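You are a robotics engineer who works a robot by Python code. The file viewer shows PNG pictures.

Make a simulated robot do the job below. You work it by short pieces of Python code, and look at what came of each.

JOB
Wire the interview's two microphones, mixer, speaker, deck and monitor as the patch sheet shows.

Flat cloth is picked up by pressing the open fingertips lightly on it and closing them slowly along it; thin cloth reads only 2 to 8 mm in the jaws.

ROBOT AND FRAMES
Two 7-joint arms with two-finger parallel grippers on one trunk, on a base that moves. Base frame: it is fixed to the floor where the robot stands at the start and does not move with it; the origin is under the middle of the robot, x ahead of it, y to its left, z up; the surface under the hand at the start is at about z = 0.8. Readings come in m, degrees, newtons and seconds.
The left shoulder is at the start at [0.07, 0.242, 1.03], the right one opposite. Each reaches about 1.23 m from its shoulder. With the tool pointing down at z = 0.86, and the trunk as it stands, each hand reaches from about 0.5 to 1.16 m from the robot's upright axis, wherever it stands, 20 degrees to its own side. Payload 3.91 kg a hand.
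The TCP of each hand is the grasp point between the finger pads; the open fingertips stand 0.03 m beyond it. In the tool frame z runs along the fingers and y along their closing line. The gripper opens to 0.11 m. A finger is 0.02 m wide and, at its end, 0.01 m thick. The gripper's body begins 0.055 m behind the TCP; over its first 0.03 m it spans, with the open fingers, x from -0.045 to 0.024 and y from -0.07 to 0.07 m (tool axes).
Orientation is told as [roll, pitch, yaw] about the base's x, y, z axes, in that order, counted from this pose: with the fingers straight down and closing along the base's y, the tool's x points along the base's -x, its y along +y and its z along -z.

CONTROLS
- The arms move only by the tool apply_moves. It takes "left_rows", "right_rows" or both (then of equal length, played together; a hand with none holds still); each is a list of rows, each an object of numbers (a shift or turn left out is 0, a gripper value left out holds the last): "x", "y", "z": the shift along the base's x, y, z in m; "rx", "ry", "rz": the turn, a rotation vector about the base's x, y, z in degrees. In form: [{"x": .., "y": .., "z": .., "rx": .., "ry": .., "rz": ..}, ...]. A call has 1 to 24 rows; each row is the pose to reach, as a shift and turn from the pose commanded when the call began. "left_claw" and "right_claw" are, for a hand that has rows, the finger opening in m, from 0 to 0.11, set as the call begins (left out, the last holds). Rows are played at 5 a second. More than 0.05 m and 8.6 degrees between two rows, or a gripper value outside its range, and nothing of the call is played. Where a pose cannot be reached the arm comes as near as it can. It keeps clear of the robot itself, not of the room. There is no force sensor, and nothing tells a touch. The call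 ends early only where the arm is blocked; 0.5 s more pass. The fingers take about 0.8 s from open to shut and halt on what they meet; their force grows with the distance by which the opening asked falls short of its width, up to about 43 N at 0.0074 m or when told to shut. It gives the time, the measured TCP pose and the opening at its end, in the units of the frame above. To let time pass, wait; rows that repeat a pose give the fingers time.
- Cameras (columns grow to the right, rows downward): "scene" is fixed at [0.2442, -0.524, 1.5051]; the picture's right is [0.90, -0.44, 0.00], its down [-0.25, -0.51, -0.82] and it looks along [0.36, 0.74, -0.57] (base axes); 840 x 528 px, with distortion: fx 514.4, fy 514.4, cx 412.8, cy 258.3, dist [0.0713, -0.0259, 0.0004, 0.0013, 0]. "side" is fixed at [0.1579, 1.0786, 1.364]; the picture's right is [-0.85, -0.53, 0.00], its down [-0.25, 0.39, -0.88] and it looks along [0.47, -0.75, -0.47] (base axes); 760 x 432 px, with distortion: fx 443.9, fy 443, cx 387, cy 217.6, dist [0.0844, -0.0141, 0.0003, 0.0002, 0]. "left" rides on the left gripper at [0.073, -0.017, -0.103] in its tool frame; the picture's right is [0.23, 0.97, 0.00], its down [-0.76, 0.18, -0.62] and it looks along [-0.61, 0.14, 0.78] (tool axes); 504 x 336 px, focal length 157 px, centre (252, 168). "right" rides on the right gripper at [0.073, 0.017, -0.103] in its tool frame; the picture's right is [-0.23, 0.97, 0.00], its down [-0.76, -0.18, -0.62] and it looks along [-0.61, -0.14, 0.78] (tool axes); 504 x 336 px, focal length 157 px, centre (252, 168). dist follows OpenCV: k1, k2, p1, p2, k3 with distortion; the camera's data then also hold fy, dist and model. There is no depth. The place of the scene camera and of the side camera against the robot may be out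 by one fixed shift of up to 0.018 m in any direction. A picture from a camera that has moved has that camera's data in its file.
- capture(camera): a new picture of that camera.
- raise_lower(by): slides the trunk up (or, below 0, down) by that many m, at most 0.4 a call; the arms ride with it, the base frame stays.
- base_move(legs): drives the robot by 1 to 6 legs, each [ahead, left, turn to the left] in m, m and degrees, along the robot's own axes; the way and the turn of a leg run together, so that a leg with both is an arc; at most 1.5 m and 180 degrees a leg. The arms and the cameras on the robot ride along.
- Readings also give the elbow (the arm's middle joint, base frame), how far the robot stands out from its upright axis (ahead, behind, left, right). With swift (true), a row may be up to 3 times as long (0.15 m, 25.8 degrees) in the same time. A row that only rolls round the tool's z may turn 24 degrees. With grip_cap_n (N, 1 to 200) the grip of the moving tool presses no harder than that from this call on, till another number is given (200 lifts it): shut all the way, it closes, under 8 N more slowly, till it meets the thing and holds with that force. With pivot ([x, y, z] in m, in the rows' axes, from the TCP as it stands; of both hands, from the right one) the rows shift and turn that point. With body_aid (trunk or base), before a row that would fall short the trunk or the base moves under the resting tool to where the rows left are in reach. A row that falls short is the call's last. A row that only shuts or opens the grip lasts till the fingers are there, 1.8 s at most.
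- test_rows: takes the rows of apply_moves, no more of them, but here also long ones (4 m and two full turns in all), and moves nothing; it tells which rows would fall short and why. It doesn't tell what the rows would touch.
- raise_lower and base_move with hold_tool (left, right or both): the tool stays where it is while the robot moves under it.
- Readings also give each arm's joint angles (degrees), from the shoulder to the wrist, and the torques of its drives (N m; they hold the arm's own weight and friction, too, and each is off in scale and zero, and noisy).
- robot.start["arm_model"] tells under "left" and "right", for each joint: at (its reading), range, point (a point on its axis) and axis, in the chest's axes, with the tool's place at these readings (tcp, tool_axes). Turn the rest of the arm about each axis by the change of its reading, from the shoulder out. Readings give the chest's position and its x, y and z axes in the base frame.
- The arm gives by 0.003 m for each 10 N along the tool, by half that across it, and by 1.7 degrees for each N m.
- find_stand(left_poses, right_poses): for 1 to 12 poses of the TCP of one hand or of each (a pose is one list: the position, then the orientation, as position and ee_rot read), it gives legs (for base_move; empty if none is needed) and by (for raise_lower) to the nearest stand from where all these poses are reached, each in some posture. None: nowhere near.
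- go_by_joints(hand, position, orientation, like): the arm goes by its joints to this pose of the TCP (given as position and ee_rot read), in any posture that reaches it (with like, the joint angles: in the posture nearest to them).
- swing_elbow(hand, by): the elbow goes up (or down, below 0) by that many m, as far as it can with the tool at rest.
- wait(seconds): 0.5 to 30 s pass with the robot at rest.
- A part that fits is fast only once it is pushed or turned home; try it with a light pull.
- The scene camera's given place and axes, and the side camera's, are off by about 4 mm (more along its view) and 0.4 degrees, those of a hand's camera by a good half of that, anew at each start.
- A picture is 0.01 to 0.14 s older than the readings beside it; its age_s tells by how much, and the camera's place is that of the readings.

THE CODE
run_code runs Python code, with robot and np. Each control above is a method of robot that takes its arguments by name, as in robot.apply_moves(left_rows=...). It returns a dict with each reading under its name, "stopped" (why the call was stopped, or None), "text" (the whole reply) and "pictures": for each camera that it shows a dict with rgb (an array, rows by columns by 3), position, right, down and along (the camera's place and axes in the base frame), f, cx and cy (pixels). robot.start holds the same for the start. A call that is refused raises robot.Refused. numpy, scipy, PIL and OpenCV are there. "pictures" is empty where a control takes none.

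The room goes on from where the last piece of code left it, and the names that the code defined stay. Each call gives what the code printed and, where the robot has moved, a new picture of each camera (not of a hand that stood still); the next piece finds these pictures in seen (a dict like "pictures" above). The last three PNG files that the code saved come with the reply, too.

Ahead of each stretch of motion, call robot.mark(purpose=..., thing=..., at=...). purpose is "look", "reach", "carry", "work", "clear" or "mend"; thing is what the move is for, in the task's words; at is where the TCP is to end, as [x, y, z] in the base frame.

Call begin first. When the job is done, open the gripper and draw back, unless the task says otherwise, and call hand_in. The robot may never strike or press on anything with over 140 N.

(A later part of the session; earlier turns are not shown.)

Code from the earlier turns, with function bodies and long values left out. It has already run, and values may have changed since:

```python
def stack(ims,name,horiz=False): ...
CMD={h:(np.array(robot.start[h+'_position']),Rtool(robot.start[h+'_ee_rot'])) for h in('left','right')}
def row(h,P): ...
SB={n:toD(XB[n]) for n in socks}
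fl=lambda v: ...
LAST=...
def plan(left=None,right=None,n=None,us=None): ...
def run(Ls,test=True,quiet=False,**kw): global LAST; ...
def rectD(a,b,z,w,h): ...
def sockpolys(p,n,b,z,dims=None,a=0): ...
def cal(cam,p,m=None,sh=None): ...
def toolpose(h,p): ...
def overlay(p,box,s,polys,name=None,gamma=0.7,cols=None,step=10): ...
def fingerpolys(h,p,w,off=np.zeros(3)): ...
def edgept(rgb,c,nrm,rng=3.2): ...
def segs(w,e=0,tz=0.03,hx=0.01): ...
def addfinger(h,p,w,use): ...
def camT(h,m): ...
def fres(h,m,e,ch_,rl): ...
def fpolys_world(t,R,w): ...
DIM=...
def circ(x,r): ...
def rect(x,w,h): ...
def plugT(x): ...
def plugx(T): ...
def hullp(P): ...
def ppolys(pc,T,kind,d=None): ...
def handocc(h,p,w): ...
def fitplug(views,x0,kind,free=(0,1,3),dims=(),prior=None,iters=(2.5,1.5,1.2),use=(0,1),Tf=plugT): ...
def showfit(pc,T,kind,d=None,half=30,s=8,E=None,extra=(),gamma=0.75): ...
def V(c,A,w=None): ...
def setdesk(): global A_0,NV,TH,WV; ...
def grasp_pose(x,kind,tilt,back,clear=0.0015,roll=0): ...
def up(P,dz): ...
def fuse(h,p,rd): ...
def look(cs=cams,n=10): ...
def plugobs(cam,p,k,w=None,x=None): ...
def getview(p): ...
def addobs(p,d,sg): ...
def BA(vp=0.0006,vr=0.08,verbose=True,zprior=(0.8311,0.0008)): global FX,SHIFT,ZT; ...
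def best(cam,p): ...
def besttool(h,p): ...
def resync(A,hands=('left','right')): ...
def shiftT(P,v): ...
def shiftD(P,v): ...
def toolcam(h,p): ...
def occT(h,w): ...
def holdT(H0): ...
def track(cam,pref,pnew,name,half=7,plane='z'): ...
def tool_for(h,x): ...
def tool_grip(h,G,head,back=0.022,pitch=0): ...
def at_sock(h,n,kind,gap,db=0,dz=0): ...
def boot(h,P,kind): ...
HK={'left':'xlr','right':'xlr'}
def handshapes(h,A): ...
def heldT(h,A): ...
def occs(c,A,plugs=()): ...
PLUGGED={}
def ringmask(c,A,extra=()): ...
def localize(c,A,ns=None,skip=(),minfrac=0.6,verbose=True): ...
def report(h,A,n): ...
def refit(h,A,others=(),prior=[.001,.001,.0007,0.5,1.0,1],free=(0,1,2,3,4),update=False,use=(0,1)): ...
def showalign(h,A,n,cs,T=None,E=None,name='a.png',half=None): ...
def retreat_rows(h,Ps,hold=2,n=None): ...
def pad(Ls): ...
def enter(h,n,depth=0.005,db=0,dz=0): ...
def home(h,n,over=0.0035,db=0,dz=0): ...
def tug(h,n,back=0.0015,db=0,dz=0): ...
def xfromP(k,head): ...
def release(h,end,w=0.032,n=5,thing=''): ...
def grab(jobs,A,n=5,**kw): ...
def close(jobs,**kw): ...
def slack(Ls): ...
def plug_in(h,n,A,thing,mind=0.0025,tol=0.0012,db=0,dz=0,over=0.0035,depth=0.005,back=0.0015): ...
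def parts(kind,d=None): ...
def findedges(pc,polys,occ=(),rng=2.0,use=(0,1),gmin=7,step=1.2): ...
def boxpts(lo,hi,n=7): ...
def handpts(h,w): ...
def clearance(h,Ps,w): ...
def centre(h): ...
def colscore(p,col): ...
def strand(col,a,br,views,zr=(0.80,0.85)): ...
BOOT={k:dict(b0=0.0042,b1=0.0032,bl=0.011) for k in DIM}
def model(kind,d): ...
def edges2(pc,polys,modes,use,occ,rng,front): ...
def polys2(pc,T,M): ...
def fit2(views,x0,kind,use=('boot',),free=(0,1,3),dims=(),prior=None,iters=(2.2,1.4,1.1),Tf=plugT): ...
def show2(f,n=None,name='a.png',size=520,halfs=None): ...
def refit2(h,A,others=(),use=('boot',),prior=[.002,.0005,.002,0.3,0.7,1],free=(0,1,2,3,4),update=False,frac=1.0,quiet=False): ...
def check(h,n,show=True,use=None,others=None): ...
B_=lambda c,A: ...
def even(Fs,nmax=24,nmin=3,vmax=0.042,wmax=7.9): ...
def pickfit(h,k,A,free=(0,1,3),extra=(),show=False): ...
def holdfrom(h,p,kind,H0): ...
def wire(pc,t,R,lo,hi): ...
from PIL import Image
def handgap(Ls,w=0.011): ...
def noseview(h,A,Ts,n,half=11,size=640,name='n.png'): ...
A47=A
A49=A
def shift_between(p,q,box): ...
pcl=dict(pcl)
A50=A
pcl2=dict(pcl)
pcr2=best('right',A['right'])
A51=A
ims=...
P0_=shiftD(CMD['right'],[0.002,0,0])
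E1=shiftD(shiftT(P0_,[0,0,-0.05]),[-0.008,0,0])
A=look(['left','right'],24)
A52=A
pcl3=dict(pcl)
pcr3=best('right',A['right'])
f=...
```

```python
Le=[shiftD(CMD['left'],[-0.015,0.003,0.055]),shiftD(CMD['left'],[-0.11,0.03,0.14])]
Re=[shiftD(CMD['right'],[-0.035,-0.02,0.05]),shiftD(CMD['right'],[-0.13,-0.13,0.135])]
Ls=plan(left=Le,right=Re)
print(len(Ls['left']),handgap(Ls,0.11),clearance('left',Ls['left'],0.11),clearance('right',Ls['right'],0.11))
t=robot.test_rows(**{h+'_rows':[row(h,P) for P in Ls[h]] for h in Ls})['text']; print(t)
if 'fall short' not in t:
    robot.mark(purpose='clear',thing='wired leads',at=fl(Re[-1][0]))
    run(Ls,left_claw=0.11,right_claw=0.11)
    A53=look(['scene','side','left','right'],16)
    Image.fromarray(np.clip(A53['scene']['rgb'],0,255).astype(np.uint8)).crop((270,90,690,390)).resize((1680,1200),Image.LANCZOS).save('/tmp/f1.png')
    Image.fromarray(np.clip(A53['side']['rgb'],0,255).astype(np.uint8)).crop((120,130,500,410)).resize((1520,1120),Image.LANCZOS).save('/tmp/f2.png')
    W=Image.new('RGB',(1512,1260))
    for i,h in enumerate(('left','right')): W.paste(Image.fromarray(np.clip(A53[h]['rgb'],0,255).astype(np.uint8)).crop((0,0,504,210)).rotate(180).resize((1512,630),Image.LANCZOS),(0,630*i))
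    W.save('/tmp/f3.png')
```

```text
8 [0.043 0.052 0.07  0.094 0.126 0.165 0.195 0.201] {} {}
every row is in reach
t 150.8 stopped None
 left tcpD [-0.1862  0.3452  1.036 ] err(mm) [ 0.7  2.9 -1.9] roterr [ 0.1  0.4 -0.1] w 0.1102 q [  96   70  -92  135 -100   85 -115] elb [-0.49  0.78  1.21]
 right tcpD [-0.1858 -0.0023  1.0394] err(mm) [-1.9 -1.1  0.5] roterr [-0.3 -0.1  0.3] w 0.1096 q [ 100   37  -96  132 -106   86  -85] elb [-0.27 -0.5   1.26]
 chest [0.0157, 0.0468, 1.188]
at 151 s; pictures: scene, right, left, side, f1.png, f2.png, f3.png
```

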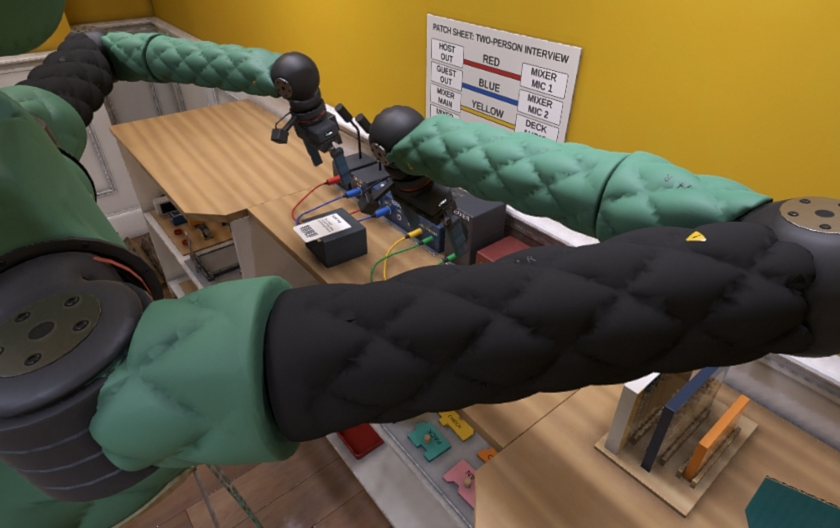

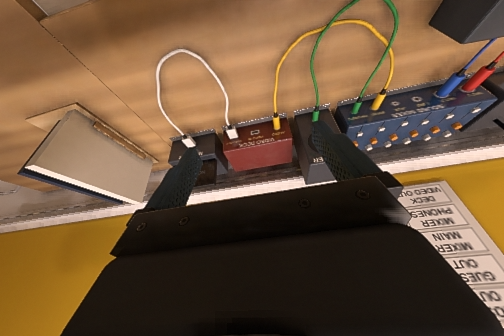

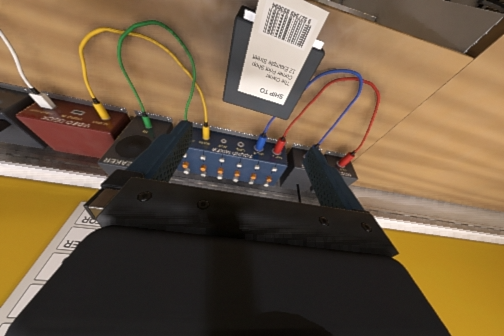

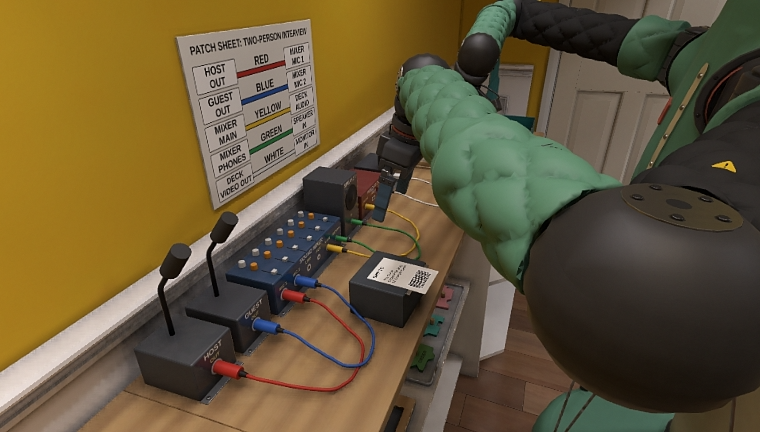

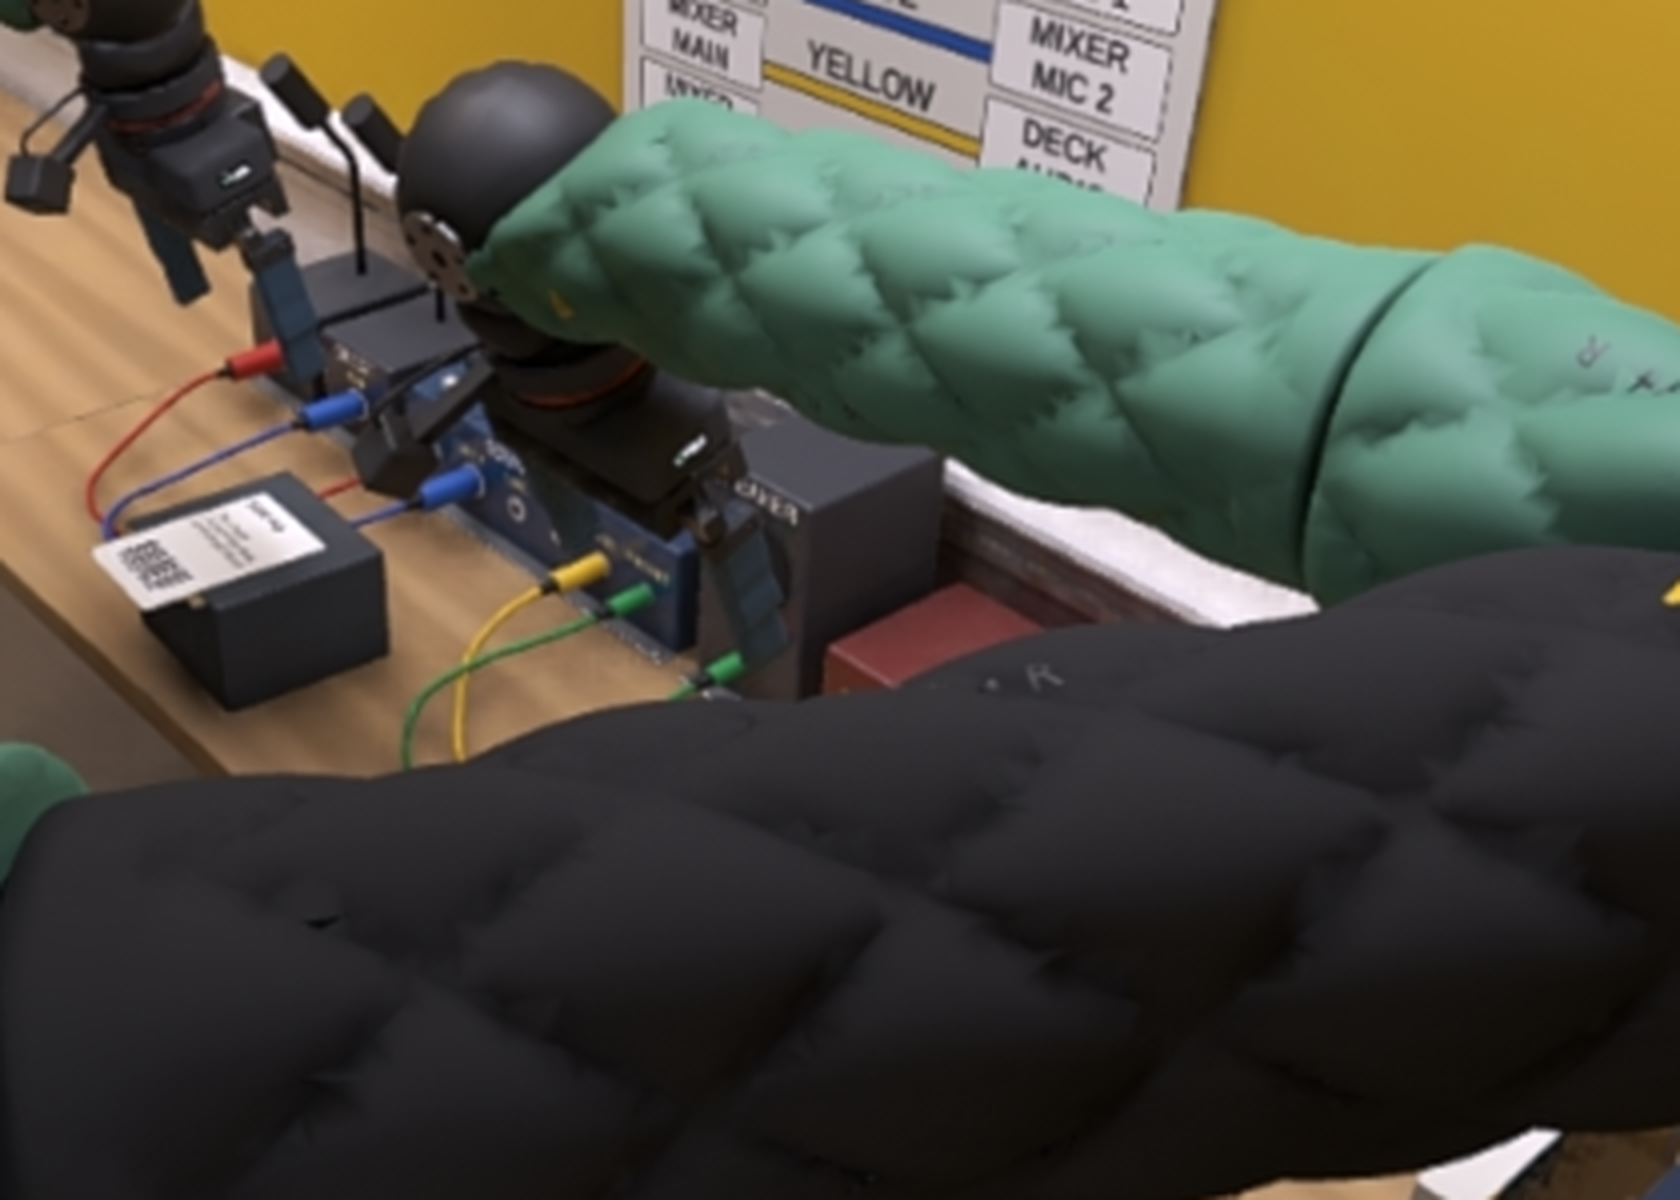

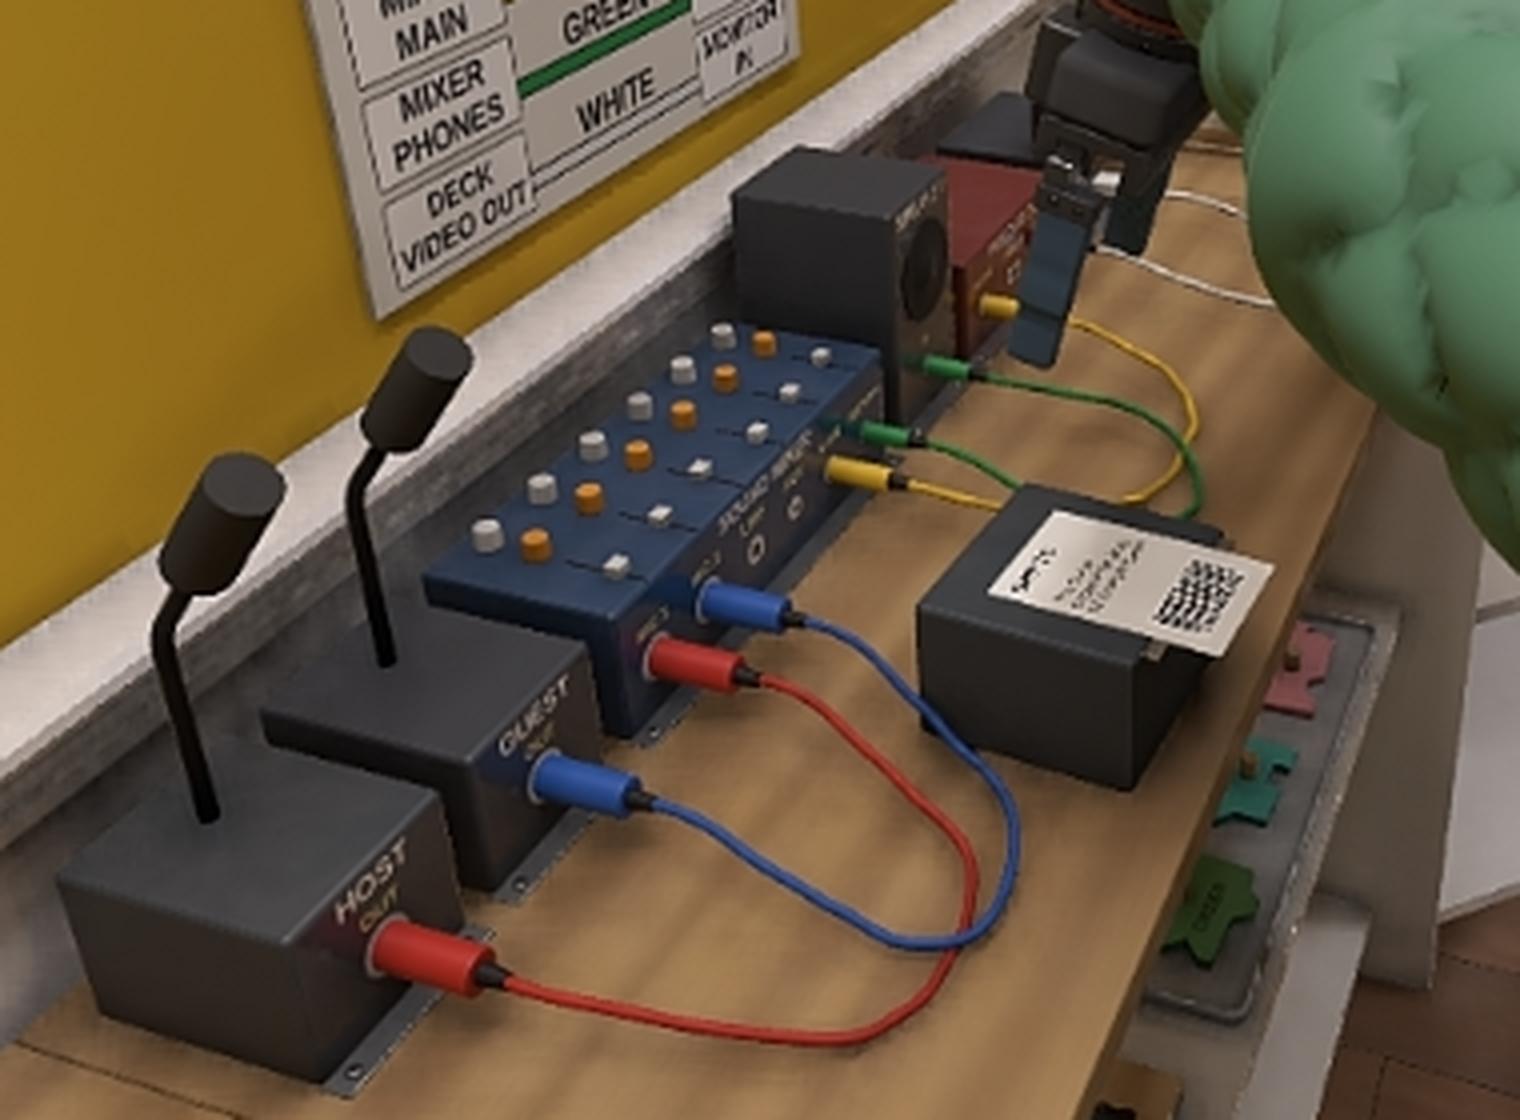

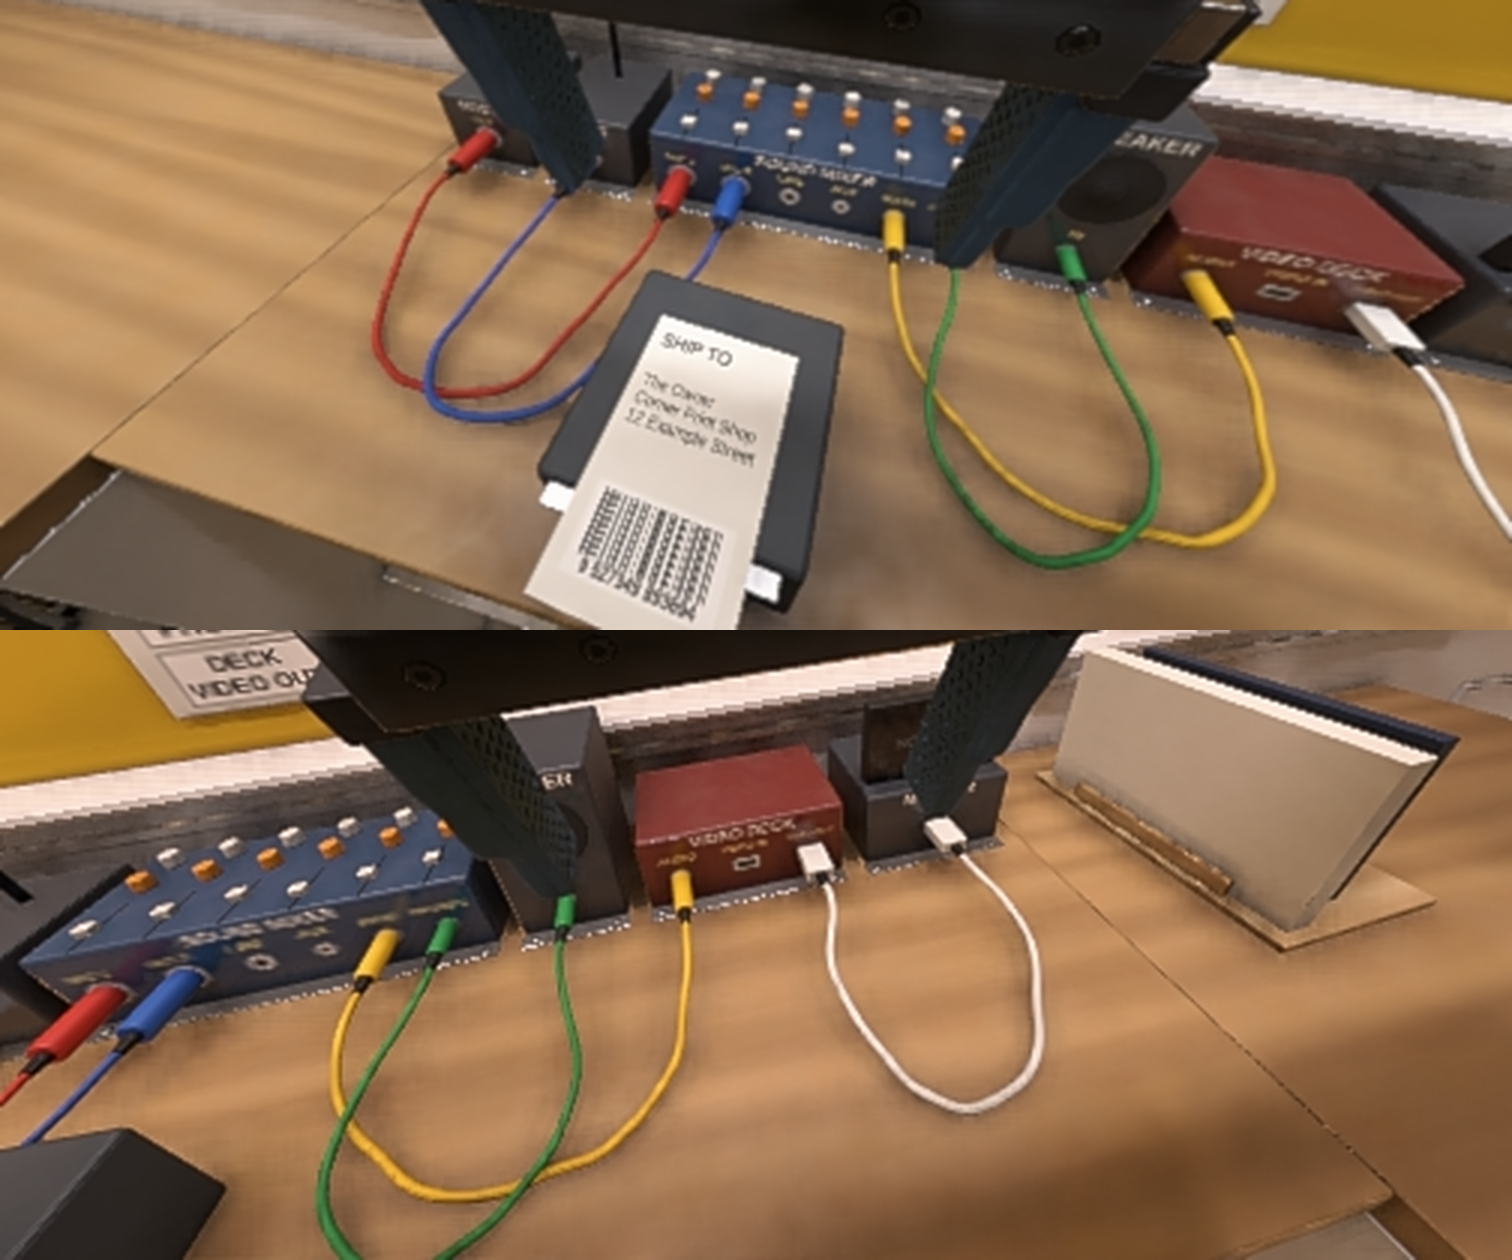

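```python
ims=[]
for B,c in ((A51,'right'),(A52,'right')):
    pc=best(c,B[c])
    for n in('VOUT','MON'):
        x0=[0,SB[n][1],SB[n][2],0,0,0]
        try:
            f=fit2([(pc,occs(c,B))],x0,'hdmi',use=('boot',),free=(0,)); print(n,(f['x'][0]*1e3).round(2),f['sd'].round(2),round(f['rms'],2))
        except Exception as ex: print(n,'no fit')
        po=list(polys2(pc,plugT(x0),model('hdmi',dict(DIM['hdmi'],**BOOT['hdmi']))).values())[:2]
        al=np.vstack(po); cc=((al.min(0)+al.max(0))/2).round().astype(int); hf=32
        box=(max(cc[0]-hf,0),cc[1]-hf,max(cc[0]-hf,0)+2*hf,cc[1]+hf)
        ims.append(overlay(pc,box,7,po,gamma=0.8,cols=[(0,255,255)]*3))
stack(ims,'w.png',True)
W=Image.new('RGB',(1680,960))
for i,c in enumerate(('scene','side')):
    W.paste(Image.fromarray(robot.start['pictures'][c]['rgb']),(0,528*i)); W.paste(Image.fromarray(np.clip(A53[c]['rgb'],0,255).astype(np.uint8)),(840,528*i))
W.save('/tmp/cmp.png')
```

```text
VOUT 0.13 [0.14] 0.29
MON no fit
VOUT 0.31 [0.24] 0.23
MON 0.06 [0.23] 0.28
at 151 s; pictures: w.png, cmp.png
```

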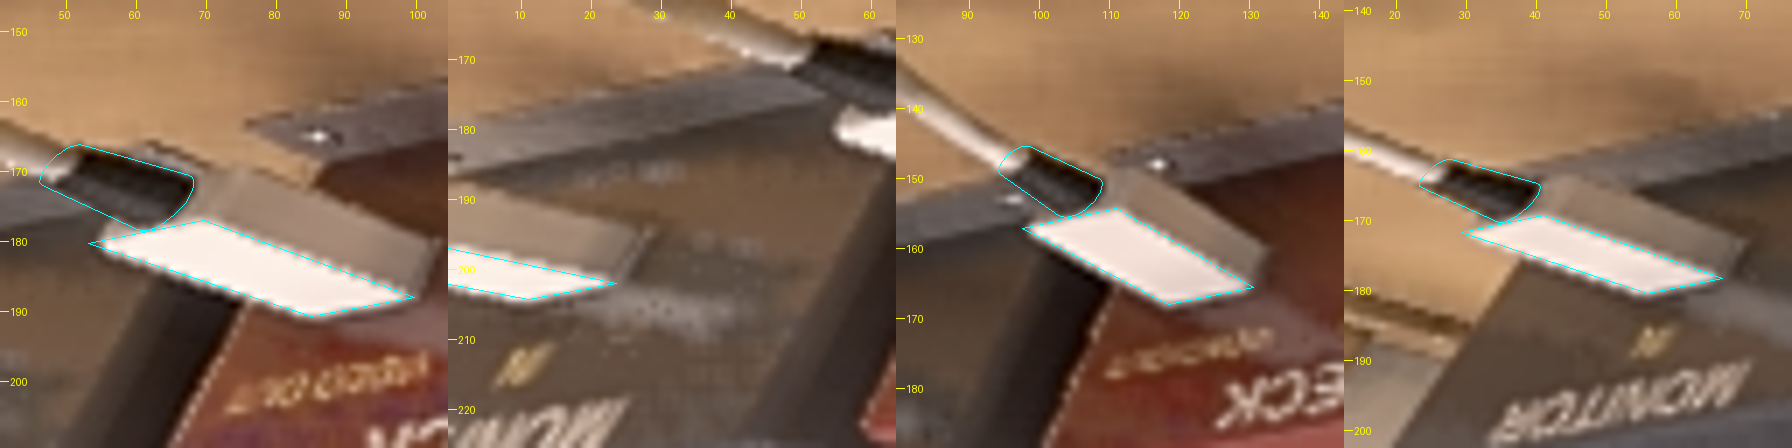

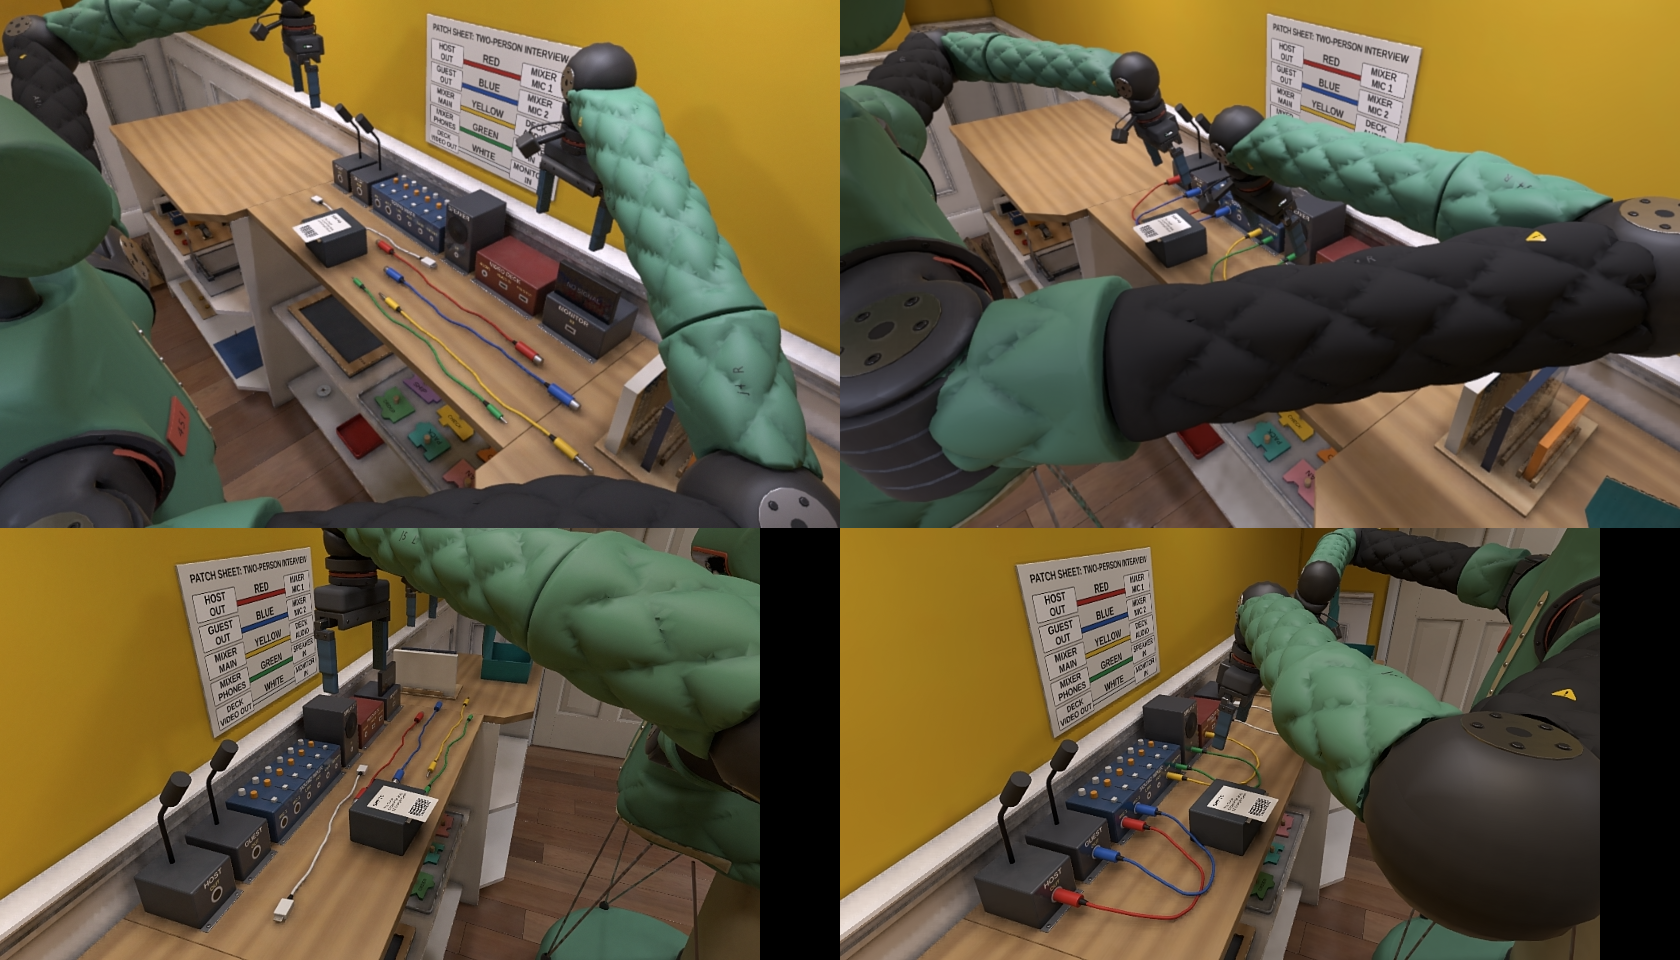

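Request:
hand_in()

```text
Handed in.
```

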